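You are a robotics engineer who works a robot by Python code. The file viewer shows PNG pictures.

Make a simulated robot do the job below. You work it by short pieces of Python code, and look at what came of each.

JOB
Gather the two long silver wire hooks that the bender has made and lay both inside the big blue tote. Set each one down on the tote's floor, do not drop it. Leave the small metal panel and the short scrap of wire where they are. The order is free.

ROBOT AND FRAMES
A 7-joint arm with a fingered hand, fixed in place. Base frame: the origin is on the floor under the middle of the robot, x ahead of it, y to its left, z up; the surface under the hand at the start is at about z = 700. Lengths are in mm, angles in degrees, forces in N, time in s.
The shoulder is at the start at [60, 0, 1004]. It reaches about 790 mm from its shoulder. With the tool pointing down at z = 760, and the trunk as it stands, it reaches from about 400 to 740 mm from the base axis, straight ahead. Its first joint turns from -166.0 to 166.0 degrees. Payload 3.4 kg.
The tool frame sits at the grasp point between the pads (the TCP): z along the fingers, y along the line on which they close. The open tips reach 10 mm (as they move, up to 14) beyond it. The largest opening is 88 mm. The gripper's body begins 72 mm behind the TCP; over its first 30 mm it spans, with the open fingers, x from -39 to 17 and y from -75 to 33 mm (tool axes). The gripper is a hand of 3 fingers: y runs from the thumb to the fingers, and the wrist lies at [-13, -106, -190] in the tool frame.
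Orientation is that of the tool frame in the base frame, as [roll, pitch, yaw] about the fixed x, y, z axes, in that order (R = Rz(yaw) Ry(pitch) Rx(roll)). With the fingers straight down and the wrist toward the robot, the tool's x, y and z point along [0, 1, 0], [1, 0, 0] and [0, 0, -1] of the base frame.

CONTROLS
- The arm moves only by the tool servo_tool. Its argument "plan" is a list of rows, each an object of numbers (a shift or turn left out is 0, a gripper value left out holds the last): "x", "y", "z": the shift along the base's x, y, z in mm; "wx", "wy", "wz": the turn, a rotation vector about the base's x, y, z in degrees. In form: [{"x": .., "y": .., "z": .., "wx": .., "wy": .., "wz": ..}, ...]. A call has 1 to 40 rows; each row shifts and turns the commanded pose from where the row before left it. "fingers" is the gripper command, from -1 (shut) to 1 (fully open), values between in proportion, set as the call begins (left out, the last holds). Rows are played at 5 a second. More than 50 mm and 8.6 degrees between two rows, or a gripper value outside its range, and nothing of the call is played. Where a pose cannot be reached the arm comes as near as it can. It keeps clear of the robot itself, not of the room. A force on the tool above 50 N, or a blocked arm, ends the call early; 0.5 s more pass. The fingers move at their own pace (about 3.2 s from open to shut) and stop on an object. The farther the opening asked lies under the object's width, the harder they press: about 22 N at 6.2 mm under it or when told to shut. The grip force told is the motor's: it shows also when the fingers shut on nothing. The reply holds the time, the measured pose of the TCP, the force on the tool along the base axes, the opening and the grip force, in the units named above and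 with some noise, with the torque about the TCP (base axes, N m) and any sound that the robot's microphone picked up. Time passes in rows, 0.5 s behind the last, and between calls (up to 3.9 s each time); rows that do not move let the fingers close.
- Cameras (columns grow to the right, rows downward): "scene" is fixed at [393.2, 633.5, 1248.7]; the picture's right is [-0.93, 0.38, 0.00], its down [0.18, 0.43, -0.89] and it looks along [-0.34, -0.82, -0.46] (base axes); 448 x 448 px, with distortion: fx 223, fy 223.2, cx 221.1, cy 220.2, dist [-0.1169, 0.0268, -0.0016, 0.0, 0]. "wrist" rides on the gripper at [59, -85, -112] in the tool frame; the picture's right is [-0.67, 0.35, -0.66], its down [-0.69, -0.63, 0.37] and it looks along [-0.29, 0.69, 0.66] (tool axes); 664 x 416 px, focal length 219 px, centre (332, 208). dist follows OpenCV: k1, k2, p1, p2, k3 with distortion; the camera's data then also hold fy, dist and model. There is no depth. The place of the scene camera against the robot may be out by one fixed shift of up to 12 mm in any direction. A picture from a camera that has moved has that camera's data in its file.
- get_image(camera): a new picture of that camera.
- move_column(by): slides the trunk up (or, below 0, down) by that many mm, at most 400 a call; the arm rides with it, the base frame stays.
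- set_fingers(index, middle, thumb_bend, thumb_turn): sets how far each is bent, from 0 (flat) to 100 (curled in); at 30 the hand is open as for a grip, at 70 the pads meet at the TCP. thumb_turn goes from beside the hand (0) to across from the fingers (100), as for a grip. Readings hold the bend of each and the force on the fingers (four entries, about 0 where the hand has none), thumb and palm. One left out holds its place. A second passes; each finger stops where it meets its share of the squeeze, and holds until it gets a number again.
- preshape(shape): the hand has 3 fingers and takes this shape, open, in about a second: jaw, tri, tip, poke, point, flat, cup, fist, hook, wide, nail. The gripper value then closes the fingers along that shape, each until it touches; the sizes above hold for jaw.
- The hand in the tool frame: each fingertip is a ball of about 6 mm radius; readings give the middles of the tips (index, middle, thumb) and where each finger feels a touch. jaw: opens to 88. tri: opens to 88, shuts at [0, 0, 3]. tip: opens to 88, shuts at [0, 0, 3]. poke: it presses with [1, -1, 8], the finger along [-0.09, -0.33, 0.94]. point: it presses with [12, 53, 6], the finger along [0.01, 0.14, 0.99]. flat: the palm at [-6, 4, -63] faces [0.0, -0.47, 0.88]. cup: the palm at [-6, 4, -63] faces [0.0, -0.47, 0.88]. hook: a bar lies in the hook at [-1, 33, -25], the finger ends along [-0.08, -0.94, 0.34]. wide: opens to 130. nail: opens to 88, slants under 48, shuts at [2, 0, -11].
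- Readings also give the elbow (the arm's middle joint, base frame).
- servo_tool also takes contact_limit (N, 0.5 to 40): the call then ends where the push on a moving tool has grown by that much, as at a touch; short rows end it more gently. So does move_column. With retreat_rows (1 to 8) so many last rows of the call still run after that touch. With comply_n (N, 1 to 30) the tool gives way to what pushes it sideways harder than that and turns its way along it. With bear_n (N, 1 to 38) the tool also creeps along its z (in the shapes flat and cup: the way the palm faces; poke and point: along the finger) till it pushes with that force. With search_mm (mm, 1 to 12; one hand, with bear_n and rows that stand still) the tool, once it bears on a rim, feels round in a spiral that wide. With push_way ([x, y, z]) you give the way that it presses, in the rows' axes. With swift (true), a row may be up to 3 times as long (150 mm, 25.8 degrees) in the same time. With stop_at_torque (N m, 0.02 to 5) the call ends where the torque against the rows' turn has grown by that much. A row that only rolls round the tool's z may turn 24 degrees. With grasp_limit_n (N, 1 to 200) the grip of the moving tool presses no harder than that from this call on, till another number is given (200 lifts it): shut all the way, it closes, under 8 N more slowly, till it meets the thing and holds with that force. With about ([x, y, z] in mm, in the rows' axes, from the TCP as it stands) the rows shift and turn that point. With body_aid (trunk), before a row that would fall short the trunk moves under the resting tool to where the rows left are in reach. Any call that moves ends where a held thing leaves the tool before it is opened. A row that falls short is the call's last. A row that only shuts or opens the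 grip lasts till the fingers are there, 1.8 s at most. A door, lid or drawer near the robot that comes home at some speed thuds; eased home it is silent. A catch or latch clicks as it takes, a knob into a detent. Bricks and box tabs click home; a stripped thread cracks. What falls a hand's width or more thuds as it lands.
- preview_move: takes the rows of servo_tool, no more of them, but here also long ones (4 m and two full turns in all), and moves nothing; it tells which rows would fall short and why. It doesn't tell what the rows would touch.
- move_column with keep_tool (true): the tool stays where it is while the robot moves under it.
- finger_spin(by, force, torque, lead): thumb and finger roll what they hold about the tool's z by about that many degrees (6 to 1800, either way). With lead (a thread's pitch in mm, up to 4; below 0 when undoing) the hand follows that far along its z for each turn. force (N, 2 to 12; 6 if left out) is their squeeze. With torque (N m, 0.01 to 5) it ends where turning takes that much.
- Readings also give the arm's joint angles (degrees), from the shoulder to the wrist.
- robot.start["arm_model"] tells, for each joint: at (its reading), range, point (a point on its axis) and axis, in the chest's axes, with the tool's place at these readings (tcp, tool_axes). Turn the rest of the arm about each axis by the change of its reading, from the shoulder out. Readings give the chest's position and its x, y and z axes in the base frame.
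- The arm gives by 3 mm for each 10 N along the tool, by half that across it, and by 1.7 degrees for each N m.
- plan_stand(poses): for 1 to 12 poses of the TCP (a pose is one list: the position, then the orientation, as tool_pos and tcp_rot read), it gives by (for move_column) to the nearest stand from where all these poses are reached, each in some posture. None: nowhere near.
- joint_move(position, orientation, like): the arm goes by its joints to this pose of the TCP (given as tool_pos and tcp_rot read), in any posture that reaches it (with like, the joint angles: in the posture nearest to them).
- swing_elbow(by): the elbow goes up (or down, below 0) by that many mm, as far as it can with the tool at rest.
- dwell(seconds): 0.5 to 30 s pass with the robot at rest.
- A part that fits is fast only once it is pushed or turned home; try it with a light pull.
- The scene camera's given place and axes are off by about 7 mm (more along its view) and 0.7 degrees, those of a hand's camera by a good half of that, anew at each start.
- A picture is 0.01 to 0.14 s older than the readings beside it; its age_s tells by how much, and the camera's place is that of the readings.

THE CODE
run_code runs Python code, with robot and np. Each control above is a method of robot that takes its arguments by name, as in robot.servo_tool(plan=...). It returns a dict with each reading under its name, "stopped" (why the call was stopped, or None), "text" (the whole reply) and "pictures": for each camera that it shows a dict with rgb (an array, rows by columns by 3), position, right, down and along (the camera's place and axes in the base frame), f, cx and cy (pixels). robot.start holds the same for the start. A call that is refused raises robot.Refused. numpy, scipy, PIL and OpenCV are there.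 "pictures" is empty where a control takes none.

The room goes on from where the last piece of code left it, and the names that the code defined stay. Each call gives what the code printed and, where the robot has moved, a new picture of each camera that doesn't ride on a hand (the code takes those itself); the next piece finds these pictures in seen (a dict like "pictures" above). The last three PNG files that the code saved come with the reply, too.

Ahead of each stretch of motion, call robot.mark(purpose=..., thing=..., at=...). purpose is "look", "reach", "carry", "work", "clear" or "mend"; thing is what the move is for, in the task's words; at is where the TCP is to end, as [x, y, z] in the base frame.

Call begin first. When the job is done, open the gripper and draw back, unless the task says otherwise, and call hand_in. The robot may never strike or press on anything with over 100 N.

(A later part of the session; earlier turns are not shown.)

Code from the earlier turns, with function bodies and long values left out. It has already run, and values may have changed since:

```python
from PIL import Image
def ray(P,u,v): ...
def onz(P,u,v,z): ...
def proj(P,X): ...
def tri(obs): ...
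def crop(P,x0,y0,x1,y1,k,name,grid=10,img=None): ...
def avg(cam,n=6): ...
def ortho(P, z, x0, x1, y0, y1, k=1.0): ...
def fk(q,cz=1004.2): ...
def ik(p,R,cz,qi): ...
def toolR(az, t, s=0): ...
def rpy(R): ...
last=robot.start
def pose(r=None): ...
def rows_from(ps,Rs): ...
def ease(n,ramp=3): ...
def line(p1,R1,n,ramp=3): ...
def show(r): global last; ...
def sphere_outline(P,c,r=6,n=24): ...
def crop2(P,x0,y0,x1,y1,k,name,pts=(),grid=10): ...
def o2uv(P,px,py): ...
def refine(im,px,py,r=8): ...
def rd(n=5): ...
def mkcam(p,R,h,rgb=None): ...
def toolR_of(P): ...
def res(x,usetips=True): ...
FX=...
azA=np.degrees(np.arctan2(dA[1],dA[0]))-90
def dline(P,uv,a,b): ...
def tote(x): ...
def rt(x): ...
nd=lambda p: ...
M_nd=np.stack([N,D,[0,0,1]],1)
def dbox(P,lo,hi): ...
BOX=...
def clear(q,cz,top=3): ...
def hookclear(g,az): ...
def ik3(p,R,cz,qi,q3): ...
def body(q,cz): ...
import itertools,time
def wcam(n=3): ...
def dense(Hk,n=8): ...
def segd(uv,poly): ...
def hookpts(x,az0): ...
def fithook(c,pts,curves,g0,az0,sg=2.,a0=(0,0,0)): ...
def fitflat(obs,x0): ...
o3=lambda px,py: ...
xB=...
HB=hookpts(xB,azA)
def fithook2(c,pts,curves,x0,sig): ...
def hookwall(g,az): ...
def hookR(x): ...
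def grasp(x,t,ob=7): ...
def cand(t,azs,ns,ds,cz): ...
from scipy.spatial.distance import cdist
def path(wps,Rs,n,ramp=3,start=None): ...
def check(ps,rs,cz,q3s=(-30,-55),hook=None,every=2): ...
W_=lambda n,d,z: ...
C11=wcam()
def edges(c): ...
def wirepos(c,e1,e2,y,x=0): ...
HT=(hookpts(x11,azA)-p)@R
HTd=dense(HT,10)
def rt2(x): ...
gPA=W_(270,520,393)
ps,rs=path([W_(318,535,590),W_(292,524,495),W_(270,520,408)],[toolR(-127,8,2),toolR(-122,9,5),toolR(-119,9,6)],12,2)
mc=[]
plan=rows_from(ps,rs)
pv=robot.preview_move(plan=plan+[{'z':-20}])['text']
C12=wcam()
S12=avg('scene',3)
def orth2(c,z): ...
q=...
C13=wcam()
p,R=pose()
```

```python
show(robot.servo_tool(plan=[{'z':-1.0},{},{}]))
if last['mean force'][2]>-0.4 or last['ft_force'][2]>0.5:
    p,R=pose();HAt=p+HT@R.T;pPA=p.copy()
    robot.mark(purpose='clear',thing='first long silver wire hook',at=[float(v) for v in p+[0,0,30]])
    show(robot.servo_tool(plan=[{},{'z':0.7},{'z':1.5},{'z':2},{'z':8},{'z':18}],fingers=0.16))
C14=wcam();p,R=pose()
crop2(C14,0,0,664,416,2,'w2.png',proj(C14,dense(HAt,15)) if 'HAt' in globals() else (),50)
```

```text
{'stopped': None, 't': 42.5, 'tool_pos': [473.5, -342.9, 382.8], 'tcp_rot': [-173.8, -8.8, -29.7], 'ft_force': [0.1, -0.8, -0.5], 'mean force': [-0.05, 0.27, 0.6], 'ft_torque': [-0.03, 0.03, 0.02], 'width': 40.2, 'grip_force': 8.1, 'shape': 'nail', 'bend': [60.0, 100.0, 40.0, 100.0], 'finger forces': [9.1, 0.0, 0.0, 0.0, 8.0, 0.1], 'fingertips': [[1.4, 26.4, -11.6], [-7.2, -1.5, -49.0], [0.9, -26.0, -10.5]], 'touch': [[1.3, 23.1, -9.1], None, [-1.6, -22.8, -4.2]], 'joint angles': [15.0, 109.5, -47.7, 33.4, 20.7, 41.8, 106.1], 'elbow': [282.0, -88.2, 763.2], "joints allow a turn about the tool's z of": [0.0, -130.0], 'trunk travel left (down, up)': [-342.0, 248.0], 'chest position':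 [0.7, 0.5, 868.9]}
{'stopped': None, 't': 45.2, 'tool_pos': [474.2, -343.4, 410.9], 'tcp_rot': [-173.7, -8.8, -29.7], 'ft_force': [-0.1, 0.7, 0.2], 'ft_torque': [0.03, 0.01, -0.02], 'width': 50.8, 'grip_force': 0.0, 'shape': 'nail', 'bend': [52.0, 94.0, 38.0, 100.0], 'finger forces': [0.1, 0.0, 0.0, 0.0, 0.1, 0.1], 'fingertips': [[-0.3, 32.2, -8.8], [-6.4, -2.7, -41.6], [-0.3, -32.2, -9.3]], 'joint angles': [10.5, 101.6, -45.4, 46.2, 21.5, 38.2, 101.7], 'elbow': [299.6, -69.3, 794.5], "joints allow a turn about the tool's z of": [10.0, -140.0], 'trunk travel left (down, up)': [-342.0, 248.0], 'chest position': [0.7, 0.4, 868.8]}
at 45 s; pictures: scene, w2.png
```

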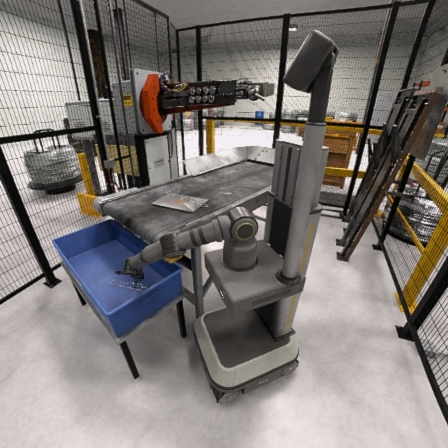

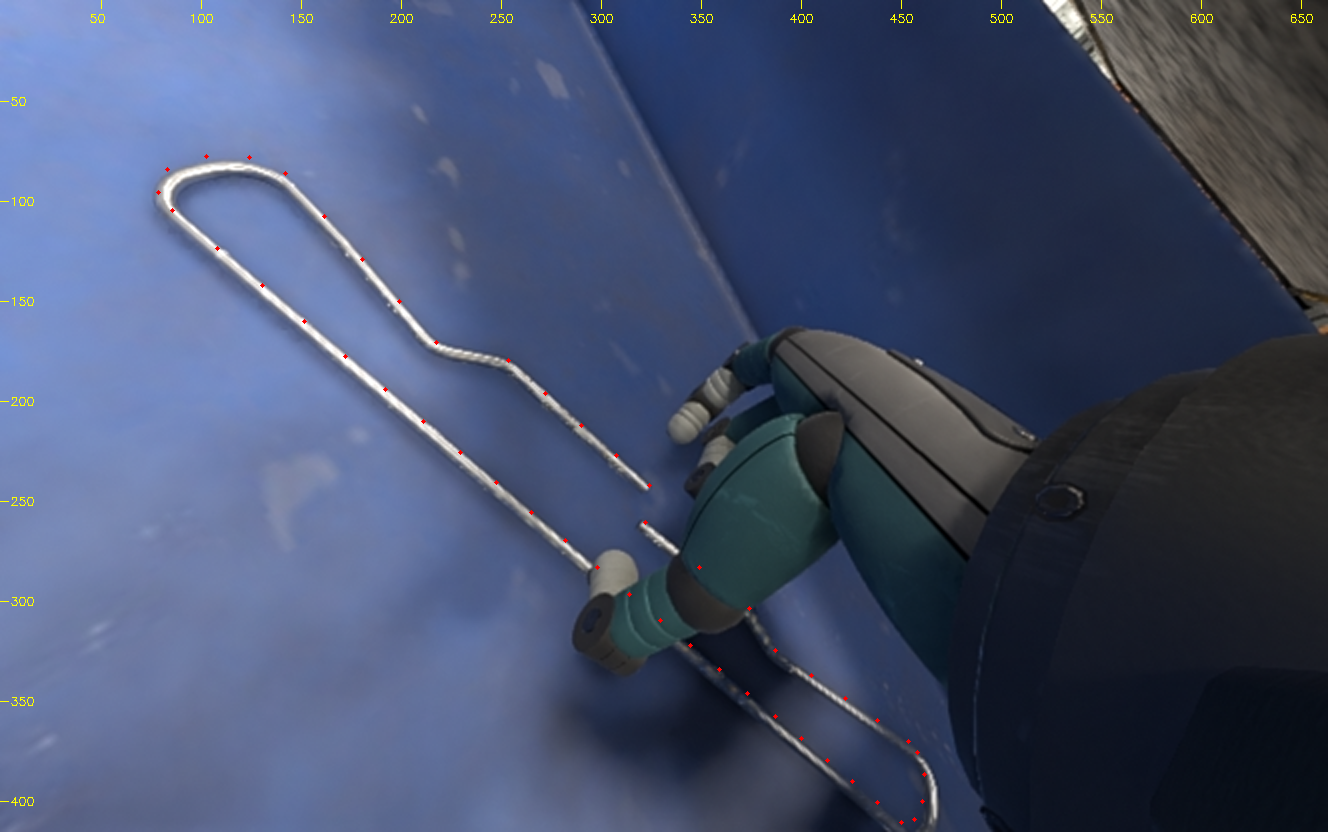

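```python
r14=last
xA,fun=fithook2(C14,{17:(323,243.5),16:(253,181.5),15:(217,174),0:(320.5,262),1:(372,305),2:(388,329)},{(8,9):[(100,119.5),(200,203),(290,280),(350,330),(440,401)],(10,15):[(85,92),(115,83.5),(140,88),(175,126)],(2,7):[(430,356),(462,385),(467,400)]},np.r_[pPA+[8,19,2],-28,0,0],np.array([10,10,2,20,.1,.1]))
print(xA,fun);HAf=hookpts(xA,azA);print([nd(v) for v in HAf[[5,8,9,11]]])
def grasp(x,t,ob=7,xo=3.8):
    g=x[:3]+hookR(x)@np.array([xo,20.1,0]);R=toolR(azA-x[3]+ob,t);return g,R,g+[0,0,3]-R@np.array([0.3,-0.3,-10.8])
for ob in (5,8):
  for t in (18,20,22,24):
    g,R_,p_=grasp(xB,t,ob);q,e=ik3(p_,R_,869,np.array([60,75,-55,40,24,57,87.]),-55);print(ob,t,p_,q,round(e,1),clear(q,869,2))
g,RB,pB=grasp(xB,21,7)
p,R=pose()
ps,rs=path([W_(292,524,495),W_(312,535,590),W_(285,555,735),W_(120,610,790),W_(-110,650,785),pB+[0,0,22]],[toolR(-122,9,5),toolR(-126,10,2),toolR(-130,12),toolR(-136,16),toolR(-143,20),RB],28,3)
check(ps,rs,869)
plan=rows_from(ps,rs);print(max(np.linalg.norm([r['x'],r['y'],r['z']]) for r in plan),robot.preview_move(plan=plan+[{'z':-24}])['text'])
```

```text
[ 480.7 -322.9  387.1  -28.8    0.    -0. ] [-0.1  0.1  1.2 -0.   0.3 -0.1 -0.2  0.1 -0.6  0.4 -0.4 -0.7  0.1  0.1
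  1.5  0.5 -0.1 -1.1 -0.9 -0.4 -1.5 -1.1  2.5  0.4 -0.3 -2.  -0.4 -0.2
  1.4 -1.1]
[array([171.8, 355.1, 387. ]), array([196.7, 352.5, 387. ]), array([369.5, 652.8, 387.2]), array([368.4, 667.9, 387.2])]
5 18 [ 107.7 -690.3  709.9] [ 74.2  84.1 -55.   13.8  25.4  57.6  77. ] 5.7 [(22, 'conv', 'hand'), (23, 'plate', 'elbow')]
5 20 [ 107.9 -690.6  710. ] [ 74.4  84.2 -55.   13.8  26.   56.2  77.8] 1.2 [(22, 'conv', 'hand'), (22, 'plate', 'elbow')]
5 22 [ 108.1 -690.9  710.2] [ 68.7  80.2 -55.   27.1  27.7  49.   75.3] 0.0 [(21, 'conv', 'hand'), (40, 'plate', 'elbow')]
5 24 [ 108.3 -691.2  710.3] [ 65.8  78.1 -55.   34.1  29.3  44.2  74. ] 0.0 [(21, 'conv', 'hand'), (50, 'plate', 'elbow')]
8 18 [ 107.9 -690.2  709.9] [ 74.7  84.  -55.   13.8  27.3  56.2  73.3] 2.8 [(22, 'conv', 'hand'), (23, 'plate', 'elbow')]
8 20 [ 108.1 -690.5  710. ] [ 70.7  81.2 -55.   23.2  29.   50.9  71.5] 0.0 [(22, 'conv', 'hand'), (36, 'plate', 'elbow')]
8 22 [ 108.3 -690.8  710.2] [ 67.2  78.6 -55.   31.8  30.8  45.6  69.5] 0.0 [(21, 'conv', 'hand'), (47, 'plate', 'elbow')]
8 24 [ 108.5 -691.1  710.3] [ 65.   77.  -55.   37.4  32.7  41.5  68.2] 0.0 [(21, 'conv', 'hand'), (55, 'plate', 'elbow')]
0 [270.1 519.5 410.9] [(46, 0, (42, 'conv', 'fore')), (46, 0, (54, 'conv', 'fore'))]
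2 [277.1 520.2 436. ] [(50, 0, (52, 'conv', 'fore')), (50, 0, (62, 'conv', 'wrist'))]
4 [291.9 524.  494.6] [(55, 0, (49, 'conv', 'hand')), (55, 0, (49, 'conv', 'hand'))]
6 [309.2 533.1 561.9] [(53, 0, (49, 'conv', 'hand')), (53, 0, (49, 'conv', 'hand'))]
8 [309.3 537.4 633.5] [(56, 0, (49, 'conv', 'hand')), (56, 0, (49, 'conv', 'hand'))]
10 [295.7 547.6 707.7] [(57, 0, (51, 'conv', 'hand')), (57, 0, (51, 'conv', 'hand'))]
12 [270.7 562.1 748.9] [(56, 0, (69, 'conv', 'hand')), (56, 0, (69, 'conv', 'hand'))]
14 [208.4 584.3 775.9] [(60, 0, (89, 'conv', 'hand')), (60, 0, (89, 'conv', 'hand'))]
16 [133.3 606.5 789.6] [(64, 0, (103, 'conv', 'hand')), (64, 0, (103, 'conv', 'hand'))]
18 [ 66.1 621.9 789.7] [(65, 0, (102, 'conv', 'hand')), (65, 0, (102, 'conv', 'hand'))]
20 [ -3.7 633.9 788.7] [(64, 0, (101, 'conv', 'hand')), (64, 0, (101, 'conv', 'hand'))]
22 [-72.7 644.2 786.6] [(59, 0, (98, 'conv', 'hand')), (59, 0, (98, 'conv', 'hand'))]
24 [-137.4  654.4  779. ] [(49, 0, (91, 'conv', 'hand')), (49, 0, (91, 'conv', 'hand'))]
26 [-190.6  662.6  748. ] [(36, 0, (59, 'conv', 'hand')), (36, 0, (59, 'conv', 'hand'))]
28 [-212.8  665.9  732.1] [(25, 0, (43, 'conv', 'hand')), (25, 0, (43, 'conv', 'hand'))]
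40.90911454384118 every row is in reach
fingertips at the last pose, as now bent (base frame): [[80.0, -705.0, 716.0], [99.0, -671.0, 744.0], [133.0, -669.0, 716.0]]
at 45 s; pictures: scene
```

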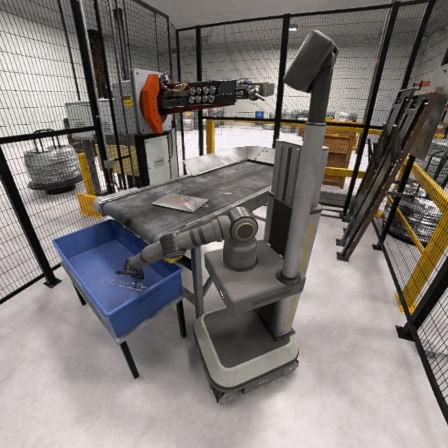

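```python
g,RB,pB=grasp(xB,21.5,7)
robot.mark(purpose='reach',thing='second long silver wire hook',at=[float(v) for v in pB])
ps,rs=path([W_(292,524,495),W_(312,535,590),W_(288,553,740),W_(120,610,790),W_(-130,652,778),pB+[0,0,17]],[toolR(-122,9,5),toolR(-126,10,2),toolR(-130,12),toolR(-136,16),toolR(-144,21),RB],28,3)
plan=rows_from(ps,rs);pv=robot.preview_move(plan=plan)['text'];print(pv)
if 'every row is in reach' in pv: show(robot.servo_tool(plan=plan))
C15=wcam();r15=last
p,R=pose();tp=[p+R@np.array(t) for t in last['fingertips']];print([hookR(xB).T@(t-xB[:3]) for t in tp],clear(np.array(last['joint angles']),last['chest position'][2]))
crop2(C15,240,170,400,330,6,'w.png',np.vstack([proj(C15,dense(HB)),proj(C15,[[t[0],t[1],714.4] for t in (tp[0],tp[2])])]))
crop2(C15,0,0,664,416,2,'w2.png',np.vstack([proj(C15,dense(HB,15)),proj(C15,[FX[k] for k in 'cefg'])]),50)
```

```text
every row is in reach
fingertips at the last pose, as now bent (base frame): [[79.0, -705.0, 735.0], [98.0, -671.0, 762.0], [132.0, -669.0, 735.0]]
{'stopped': None, 't': 51.4, 'tool_pos': [106.7, -690.6, 726.7], 'tcp_rot': [-179.8, -21.4, -55.8], 'ft_force': [0.7, 0.1, 0.0], 'ft_torque': [-0.01, -0.01, 0.03], 'width': 50.5, 'grip_force': 0.1, 'shape': 'nail', 'bend': [52.0, 93.0, 38.0, 100.0], 'finger forces': [0.0, 0.1, 0.1, 0.0, 0.0, 0.0], 'fingertips': [[-0.3, 32.2, -8.8], [-7.2, -3.5, -40.0], [-0.3, -32.2, -9.3]], 'joint angles': [69.3, 77.3, -51.1, 27.9, 24.4, 49.5, 72.7], 'elbow': [127.1, -251.5, 906.7], "joints allow a turn about the tool's z of": [0.0, -90.0], 'trunk travel left (down, up)': [-342.0, 248.0], 'chest position': [-0.7, -1.6, 869.7]}
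[array([  6.9,  53.6, -17.4]), array([-14.9,  20.3, -44. ]), array([ -0.7, -10.3, -18.1])] [(38, 'conv', 'hand'), (52, 'plate', 'elbow'), (84, 'plate2', 'elbow')]
at 51 s; pictures: scene, w.png, w2.png
```

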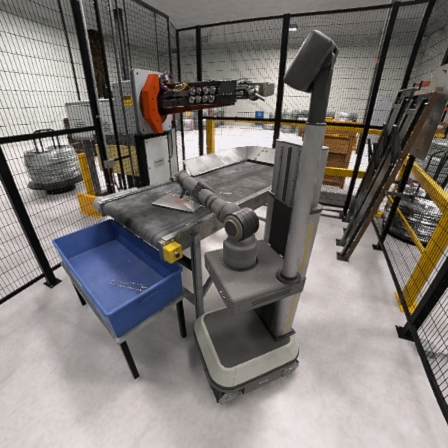

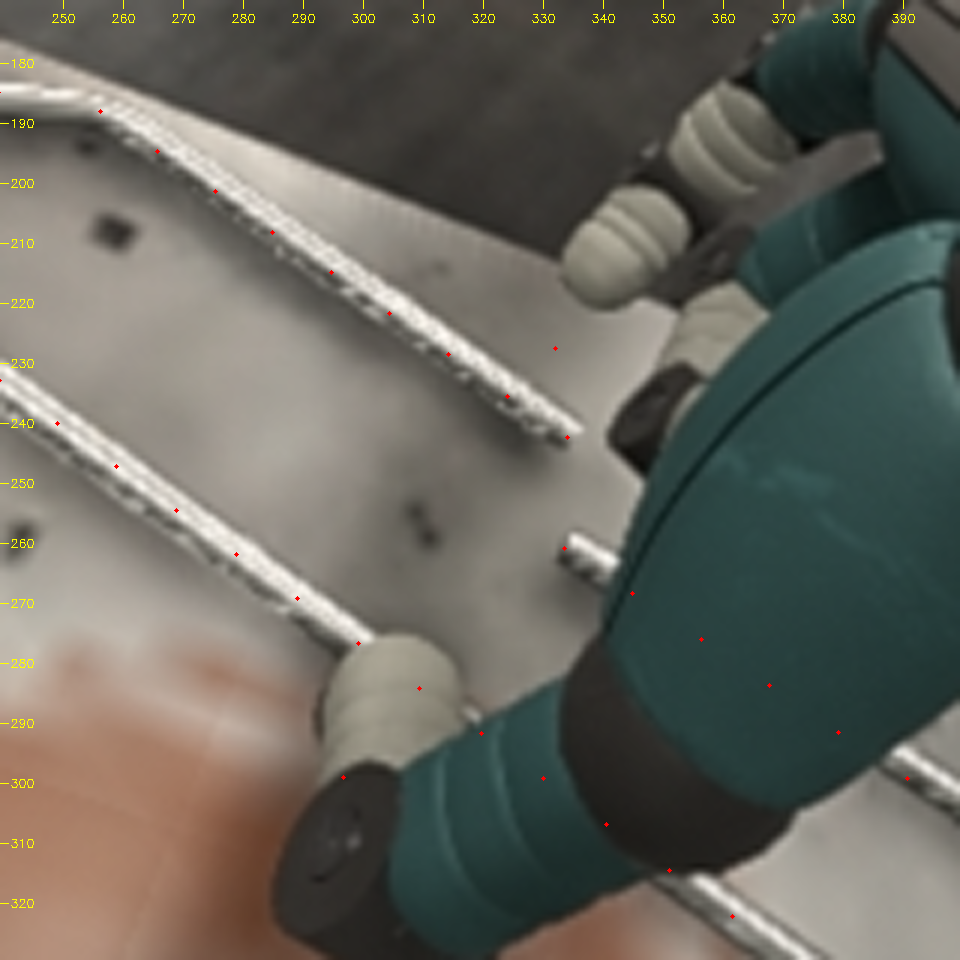

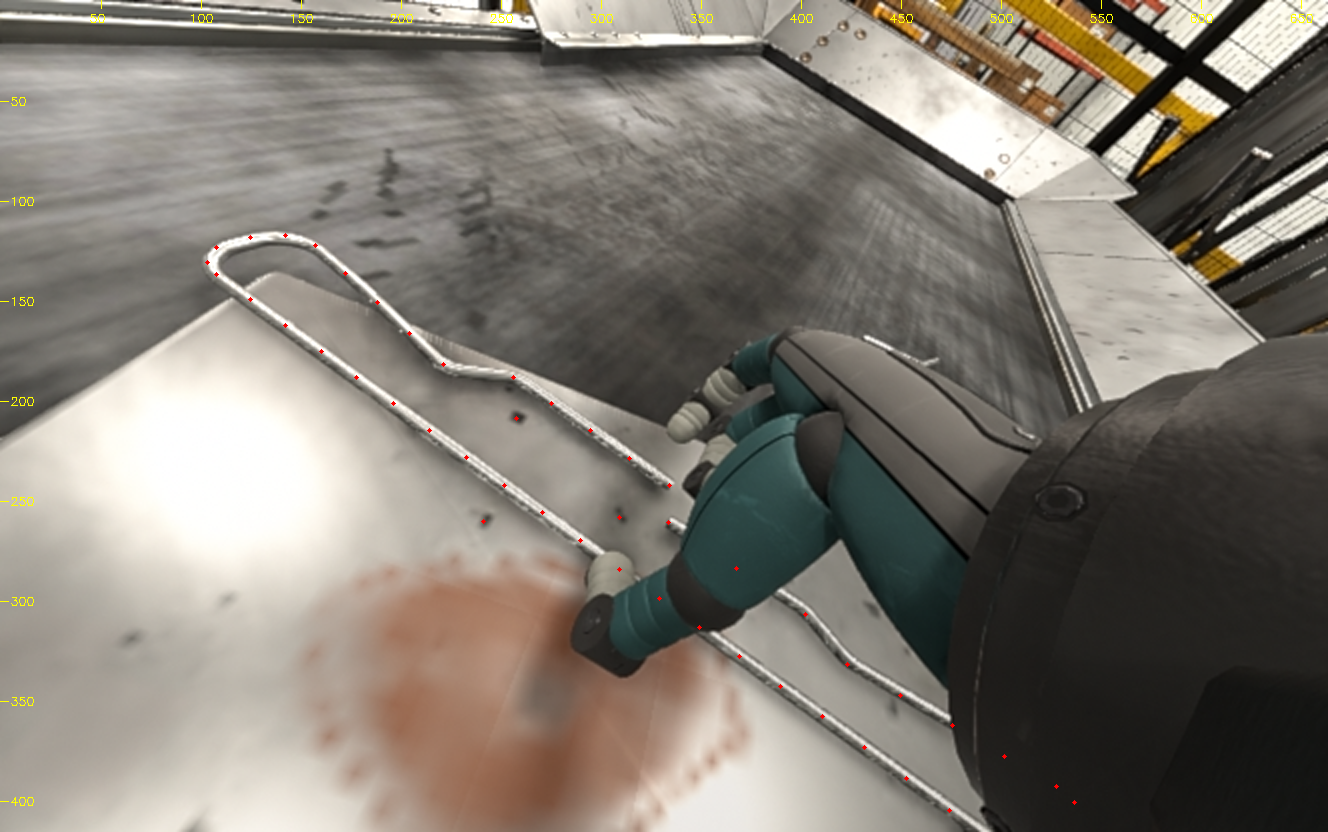

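```python
sh=hookR(xB)@np.array([0.6,-0.8,0])
show(robot.servo_tool(plan=[{'x':float(sh[0]),'y':float(sh[1]),'z':-6},{'z':-4.5}]+[{}]*6,bear_n=3,push_way=[0,0,-1]))
p,R=pose();tp=[p+R@np.array(t) for t in last['fingertips']];print([hookR(xB).T@(t-xB[:3]) for t in tp])
if last['ft_force'][2]>1.2 and sum(last['finger forces'])>1 and p[2]<714.5:
    show(robot.servo_tool(plan=[{}]*4,fingers=-1,grasp_limit_n=5,bear_n=3,push_way=[0,0,-1]))
C16=wcam()
p,R=pose();tp=[p+R@np.array(t) for t in last['fingertips']];print([hookR(xB).T@(t-xB[:3]) for t in tp],clear(np.array(last['joint angles']),last['chest position'][2]))
crop2(C16,260,185,380,310,8,'w.png',proj(C16,dense(HB)))
crop2(C16,0,0,664,416,2,'w2.png',proj(C16,dense(HB,15)),50)
```

```text
{'stopped': None, 't': 53.2, 'tool_pos': [107.3, -690.1, 711.8], 'tcp_rot': [-179.8, -21.5, -55.8], 'ft_force': [0.2, 0.0, 3.0], 'mean force': [0.05, 0.29, 2.69], 'ft_torque': [0.02, -0.03, -0.01], 'width': 50.4, 'grip_force': 0.0, 'shape': 'nail', 'bend': [52.0, 93.0, 38.0, 100.0], 'finger forces': [1.2, 0.0, 0.0, 0.0, 1.9, 0.0], 'fingertips': [[-0.3, 32.2, -8.8], [-7.2, -3.5, -40.0], [1.4, -32.2, -9.5]], 'touch': [[-4.2, 29.9, -3.4], None, [-2.1, -28.7, -2.1]], 'joint angles': [68.8, 78.3, -50.9, 29.0, 24.3, 47.8, 73.3], 'elbow': [128.0, -253.2, 898.8], "joints allow a turn about the tool's z of": [0.0, -90.0], 'trunk travel left (down, up)': [-342.0, 248.0], 'chest position': [-0.7, -1.3, 869.7]}
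[array([ 6.7, 52.8, -2.5]), array([-15.1,  19.5, -29.1]), array([  0.6, -11.3,  -4. ])]
{'stopped': None, 't': 55.2, 'tool_pos': [107.1, -689.8, 711.2], 'tcp_rot': [-179.9, -21.5, -55.9], 'ft_force': [0.4, -1.0, 4.4], 'mean force': [0.7, -0.1, 2.98], 'ft_torque': [0.01, 0.02, -0.01], 'width': 41.1, 'grip_force': 5.1, 'shape': 'nail', 'bend': [59.0, 100.0, 40.0, 100.0], 'finger forces': [4.6, 0.0, 0.1, 0.0, 4.6, 0.1], 'fingertips': [[0.1, 26.5, -10.7], [-7.3, -1.2, -48.1], [0.8, -26.0, -12.4]], 'touch': [[0.7, 22.7, -8.3], None, [-1.7, -22.6, -7.4]], 'joint angles': [68.8, 78.5, -51.0, 28.8, 24.2, 47.7, 73.6], 'elbow': [127.6, -251.2, 899.7], "joints allow a turn about the tool's z of": [0.0, -100.0], 'trunk travel left (down, up)': [-342.0, 248.0], 'chest position': [-0.7, -1.3, 869.7]}
[array([ 5.3, 47.2, -3.8]), array([-18.3,  22.1, -36. ]), array([-0.6, -4.9, -5.8])] [(24, 'conv', 'hand'), (47, 'plate', 'elbow'), (79, 'plate2', 'elbow')]
at 55 s; pictures: scene, w.png, w2.png
```

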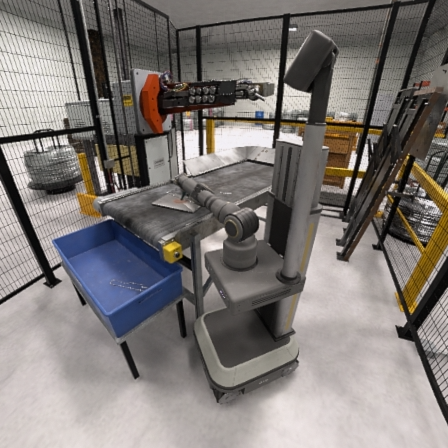

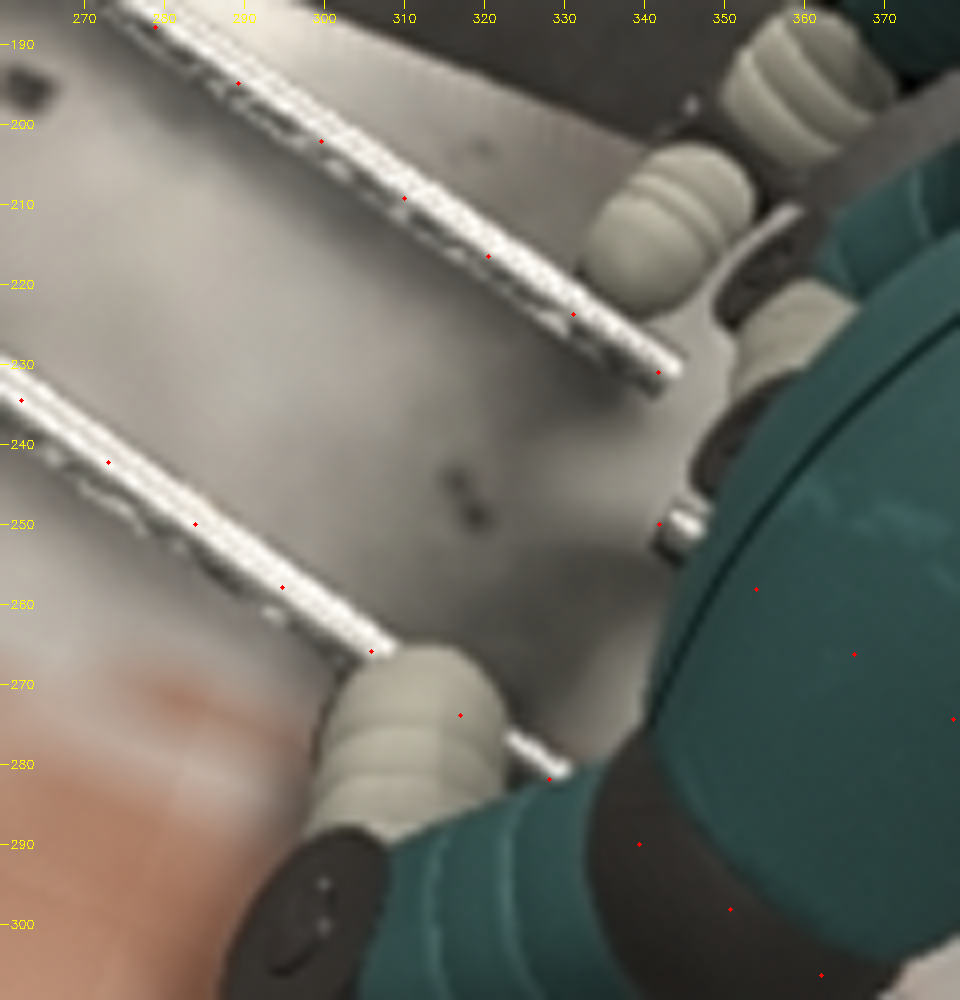

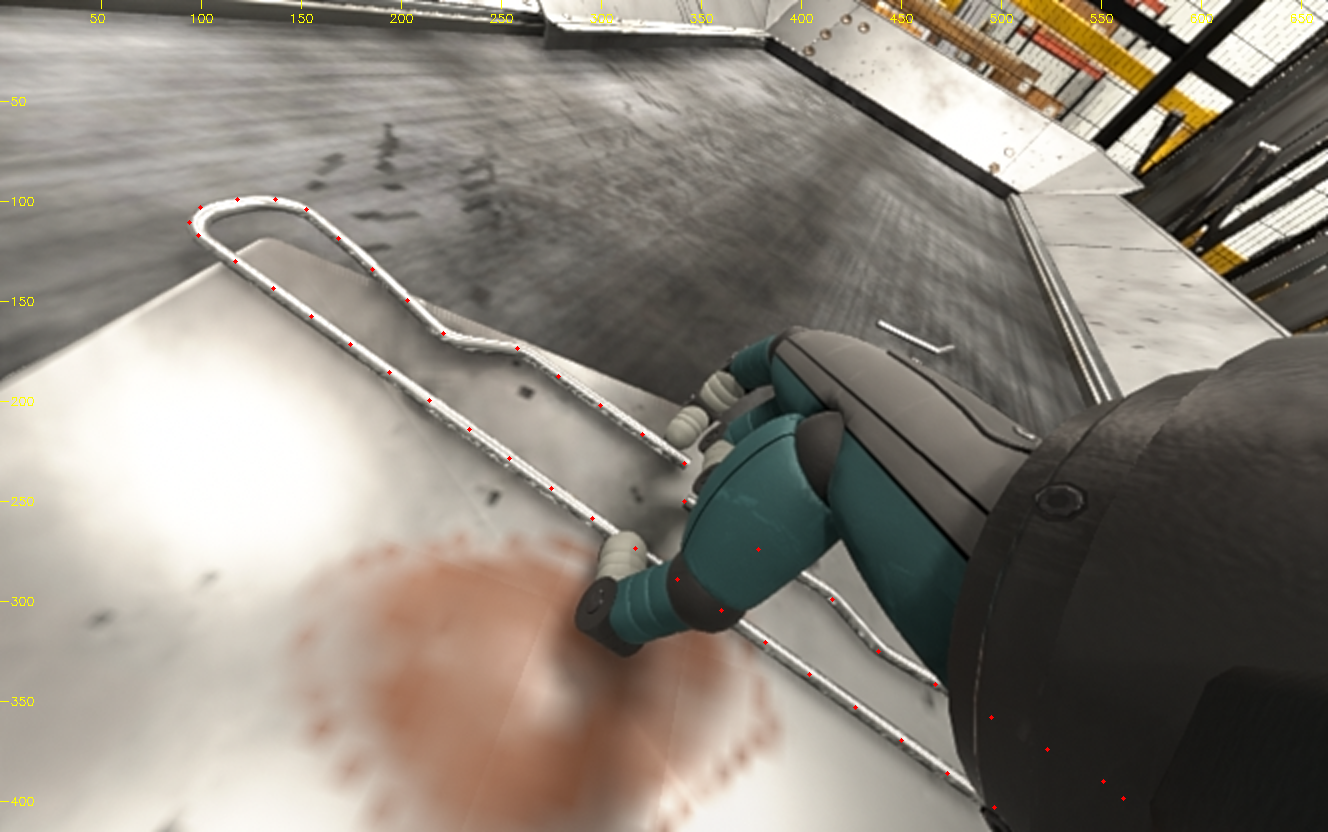

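```python
robot.mark(purpose='carry',thing='second long silver wire hook',at=[float(v) for v in W_(340,525,381)])
rG=last;pg,Rg=pose(rG);HT=(HB-pg)@Rg
show(robot.servo_tool(plan=[{'z':3},{'z':5},{'z':8},{},{},{}],grasp_limit_n=8))
C17=wcam();p,R=pose()
crop2(C17,260,185,380,310,8,'w.png',proj(C17,dense(p+HT@R.T)))
crop2(C17,0,0,664,416,2,'w2.png',proj(C17,dense(p+HT@R.T,15)),50)
```

```text
{'stopped': None, 't': 57.2, 'tool_pos': [106.8, -690.2, 725.9], 'tcp_rot': [-179.8, -21.5, -55.8], 'ft_force': [0.9, -0.4, -1.6], 'mean force': [0.11, 0.12, -1.05], 'ft_torque': [-0.01, -0.02, -0.02], 'width': 39.5, 'grip_force': 7.7, 'shape': 'nail', 'bend': [60.0, 100.0, 40.0, 100.0], 'finger forces': [6.0, 0.0, 0.0, 0.0, 5.9, 0.1], 'fingertips': [[1.5, 25.9, -9.8], [-7.3, -1.2, -48.1], [1.5, -25.5, -11.2]], 'touch': [[-2.4, 23.3, -5.2], None, [-1.9, -21.8, -4.7]], 'joint angles': [69.2, 77.3, -50.9, 27.9, 24.1, 49.4, 73.0], 'elbow': [127.7, -250.0, 908.0], "joints allow a turn about the tool's z of": [0.0, -100.0], 'trunk travel left (down, up)': [-343.0, 247.0], 'chest position': [-0.7, -1.6, 869.7]}
at 57 s; pictures: scene, w.png, w2.png
```

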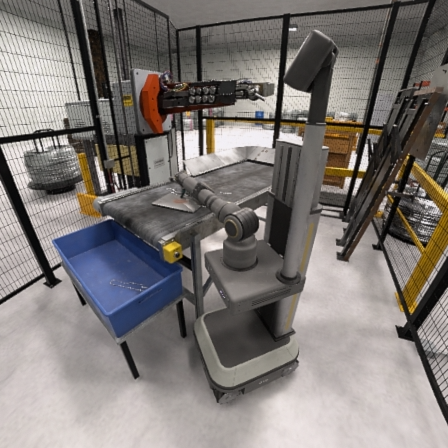

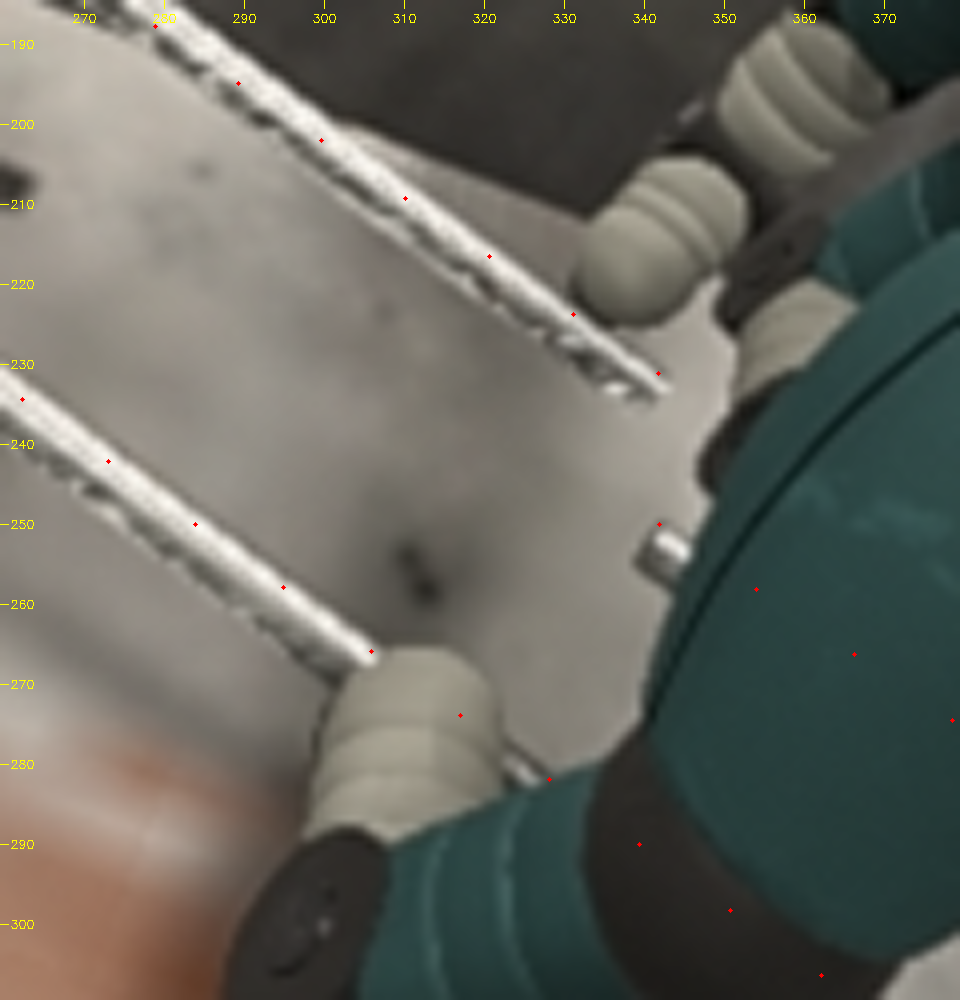

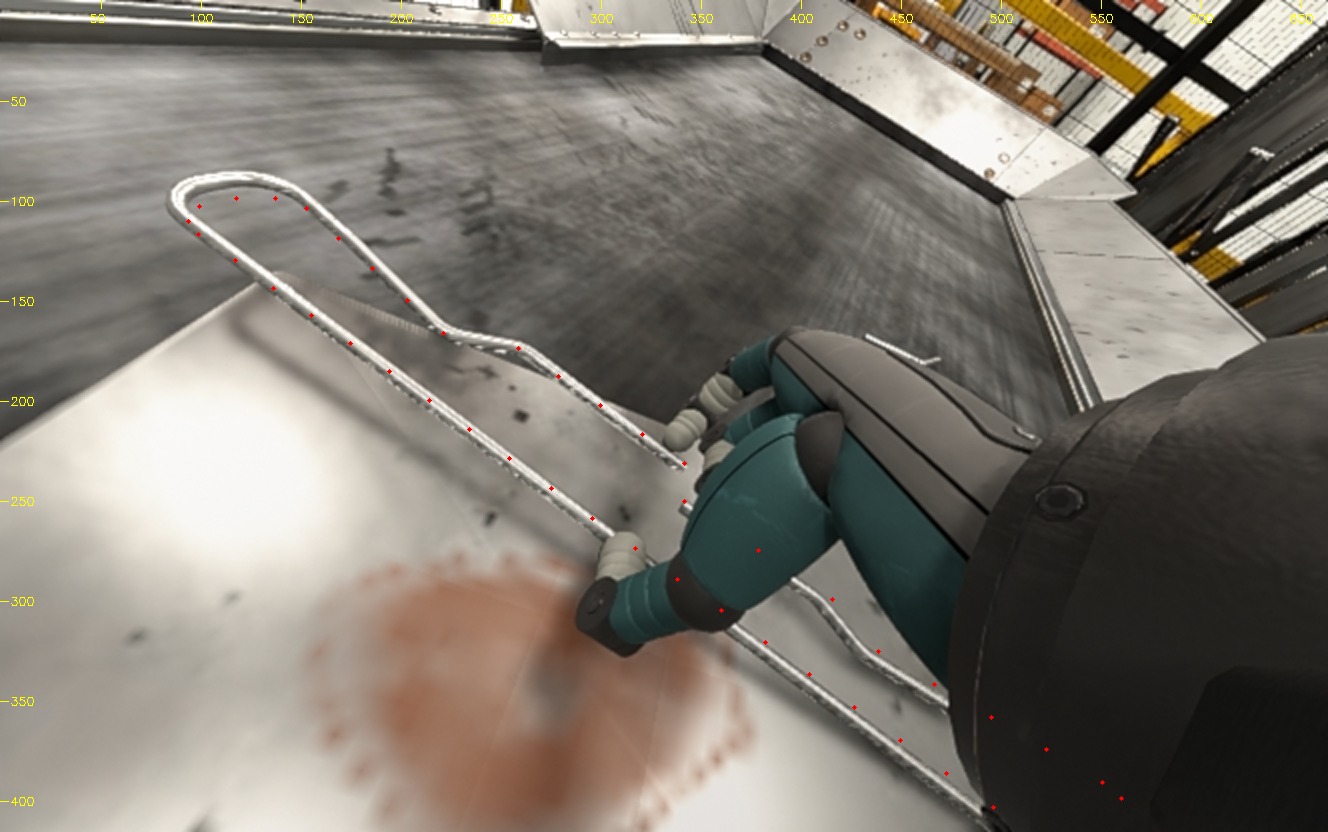

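```python
x0=xB.copy();x0[2]+=13
x17,fun=fithook2(C17,{17:(340.5,234),16:(260,173),15:(221,167),0:(341,253),1:(409,300),2:(432,328)},{(8,9):[(110,122.5),(200,189.5),(262,235),(300,264),(372,318.5),(450,377)],(10,15):[(88,97),(120,89.5),(150,99),(190,137)],(2,3):[(465,348)]},x0,np.array([10,10,2,20,20,3.]))
print(x17,fun);HT=(hookpts(x17,azA)-p)@R;print(hookpts(x17,azA)[[2,5,11]],HT[17])
show(robot.servo_tool(plan=line(p+[22,22,32],None,5,2)))
C18=wcam();p,R=pose()
crop2(C18,260,185,380,310,8,'w.png',proj(C18,dense(p+HT@R.T)))
crop2(C18,0,0,664,416,2,'w2.png',proj(C18,dense(p+HT@R.T,15)),50)
```

```text
[ 121.5 -673.9  729.3   -0.9    3.5    1.2] [-0.1  0.1 -0.5 -0.   0.2  0.4  0.1  0.2 -1.   0.7 -0.3 -1.1 -0.1  0.2
  0.8  1.3 -0.7 -0.5 -0.   0.1  0.7  0.2 -0.4 -0.6 -0.1 -0.1  0.5  0.5
  0.1]
[[  60.9 -608.6  723.6]
 [  11.6 -522.9  717.5]
 [ 201.  -839.3  740.3]] [-8.3 18.5 -6.1]
{'stopped': None, 't': 58.7, 'tool_pos': [130.3, -668.1, 758.2], 'tcp_rot': [180.0, -21.5, -55.8], 'ft_force': [-0.2, 0.8, -1.3], 'ft_torque': [-0.01, -0.01, -0.01], 'width': 39.5, 'grip_force': 7.9, 'shape': 'nail', 'bend': [60.0, 100.0, 40.0, 100.0], 'finger forces': [6.0, 0.0, 0.1, 0.1, 5.8, 0.0], 'fingertips': [[1.5, 25.9, -9.8], [-7.3, -1.2, -48.1], [1.5, -25.5, -11.2]], 'touch': [[-2.5, 22.6, -5.4], None, [-1.9, -21.7, -5.3]], 'joint angles': [59.7, 68.1, -51.9, 43.8, 22.9, 46.7, 71.2], 'elbow': [164.9, -228.3, 944.8], "joints allow a turn about the tool's z of": [10.0, -110.0], 'trunk travel left (down, up)': [-343.0, 247.0], 'chest position': [-0.6, -1.6, 869.7]}
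at 59 s; pictures: scene, w.png, w2.png
```

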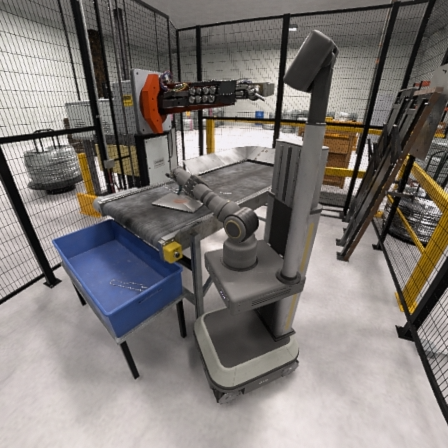

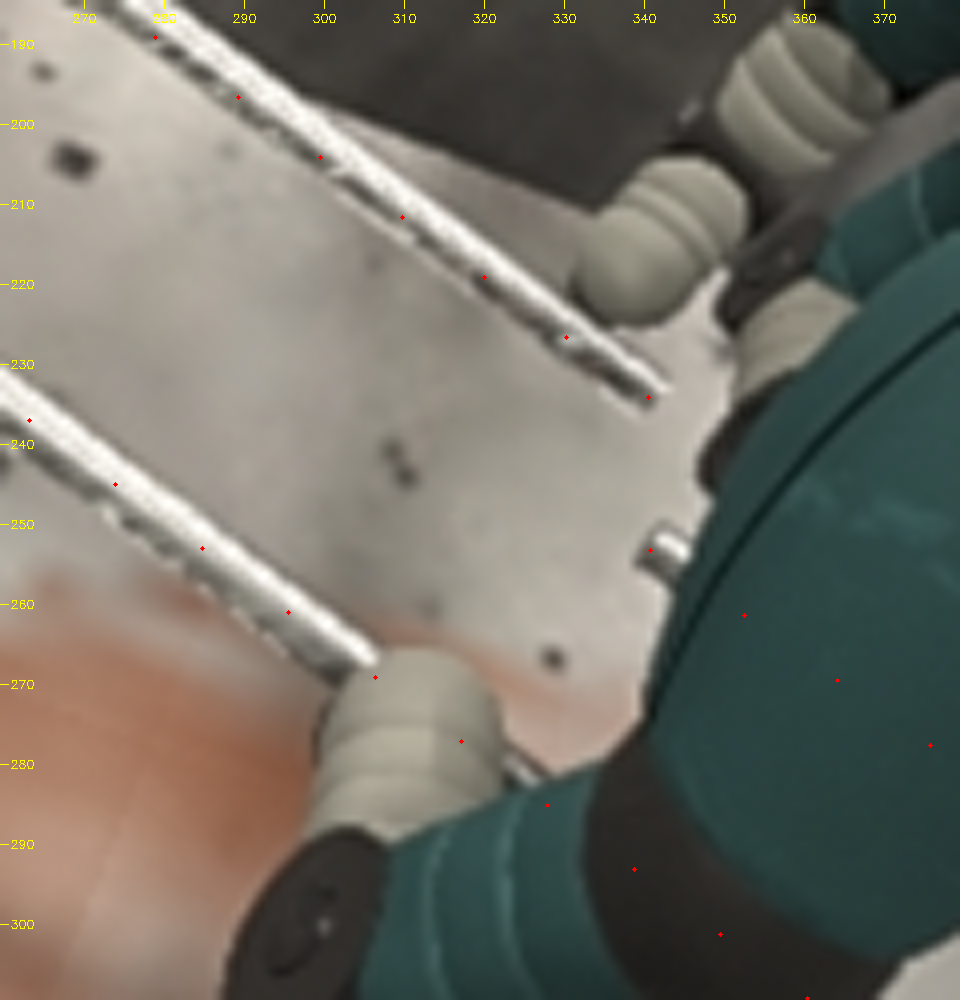

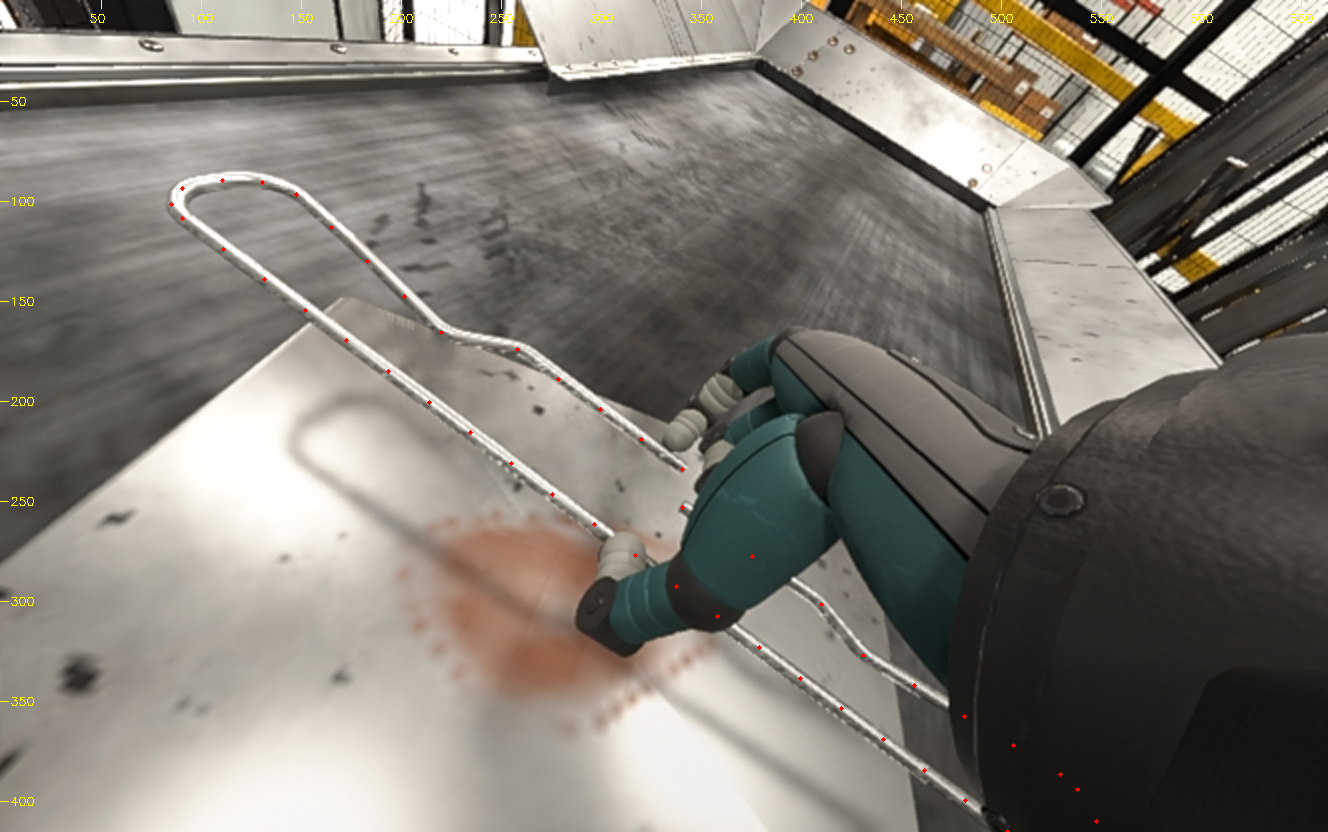

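```python
print([nd(onz(C11,*uv,383)) for uv in [(290,414),(341,346.5),(2,222),(82,412)]],[nd(onz(C11,*uv,544)) for uv in [(391.5,354),(360,414),(5,400)]])
HTd=dense(HT,10);HAd=dense(HAf,6)@M_nd
out=[]
for cz,az,n_,d_ in itertools.product((869,830,790),(-126,-121,-116,-111),(325,335,345,355),(510,520,530,540)):
    g=W_(n_,d_,379);R_=toolR(az,18,0);P=(g+HTd@R_.T)@M_nd;wall=(round(497-P[:,0].max()),round(P[:,1].min()-320));gap=cdist(P[:,:2],HAd[:,:2]).min()-5
    if min(wall)<22 or gap<13 or np.linalg.norm(g+R_@np.array([-13,-106,-190.])-[60,0,cz])>569: continue
    o=[]
    for q3 in (-35,-55):
        q,e=ik3(g,R_,cz,np.array([25,90,q3,50,-30,50,120.]),q3);o.append((round(q[3]),clear(q,cz,2)))
    out.append((min(o[0][1][0][0],o[1][1][0][0]),cz,az,n_,d_,wall,round(gap),o))
for cz in (869,830,790):
    for o in sorted([o for o in out if o[1]==cz],reverse=True)[:7]: print(o)
```

```text
[array([288.8, 313.1, 383. ]), array([124.9, 317.8, 383. ]), array([502.3, 831.7, 383. ]), array([501.1, 532.3, 383. ])] [array([134.7, 306. , 544. ]), array([247.5, 302.6, 544. ]), array([506.9, 579.3, 544. ])]
(17, 830, -111, 355, 520, (25, 39), 17, [(33, [(23, 'near', 'fore'), (37, 'right', 'cam')]), (33, [(17, 'near', 'fore'), (37, 'right', 'cam')])])
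(13, 830, -111, 355, 510, (25, 29), 22, [(39, [(18, 'near', 'fore'), (37, 'right', 'cam')]), (39, [(13, 'near', 'fore'), (37, 'right', 'cam')])])
(13, 830, -111, 345, 510, (35, 29), 13, [(44, [(19, 'near', 'fore'), (47, 'right', 'cam')]), (44, [(13, 'near', 'fore'), (47, 'right', 'cam')])])
(24, 790, -121, 345, 530, (59, 33), 13, [(33, [(31, 'near', 'fore'), (40, 'right', 'cam')]), (33, [(24, 'near', 'fore'), (40, 'right', 'cam')])])
(22, 790, -116, 355, 530, (37, 40), 24, [(36, [(28, 'near', 'fore'), (33, 'right', 'cam')]), (36, [(22, 'near', 'fore'), (33, 'right', 'cam')])])
(22, 790, -116, 345, 530, (47, 40), 15, [(42, [(30, 'near', 'fore'), (43, 'right', 'cam')]), (42, [(22, 'near', 'fore'), (43, 'right', 'cam')])])
(18, 790, -121, 355, 520, (49, 23), 26, [(33, [(24, 'near', 'fore'), (30, 'right', 'cam')]), (33, [(18, 'near', 'fore'), (30, 'right', 'cam')])])
(18, 790, -121, 345, 520, (59, 23), 18, [(40, [(25, 'near', 'fore'), (40, 'right', 'cam')]), (40, [(18, 'near', 'fore'), (40, 'right', 'cam')])])
(16, 790, -116, 355, 520, (37, 30), 29, [(42, [(24, 'near', 'fore'), (33, 'right', 'cam')]), (42, [(16, 'near', 'fore'), (33, 'right', 'cam')])])
(16, 790, -116, 345, 520, (47, 30), 20, [(47, [(25, 'near', 'fore'), (43, 'right', 'cam')]), (47, [(16, 'near', 'fore'), (43, 'right', 'cam')])])
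at 59 s; pictures: none, as the robot has not moved
```

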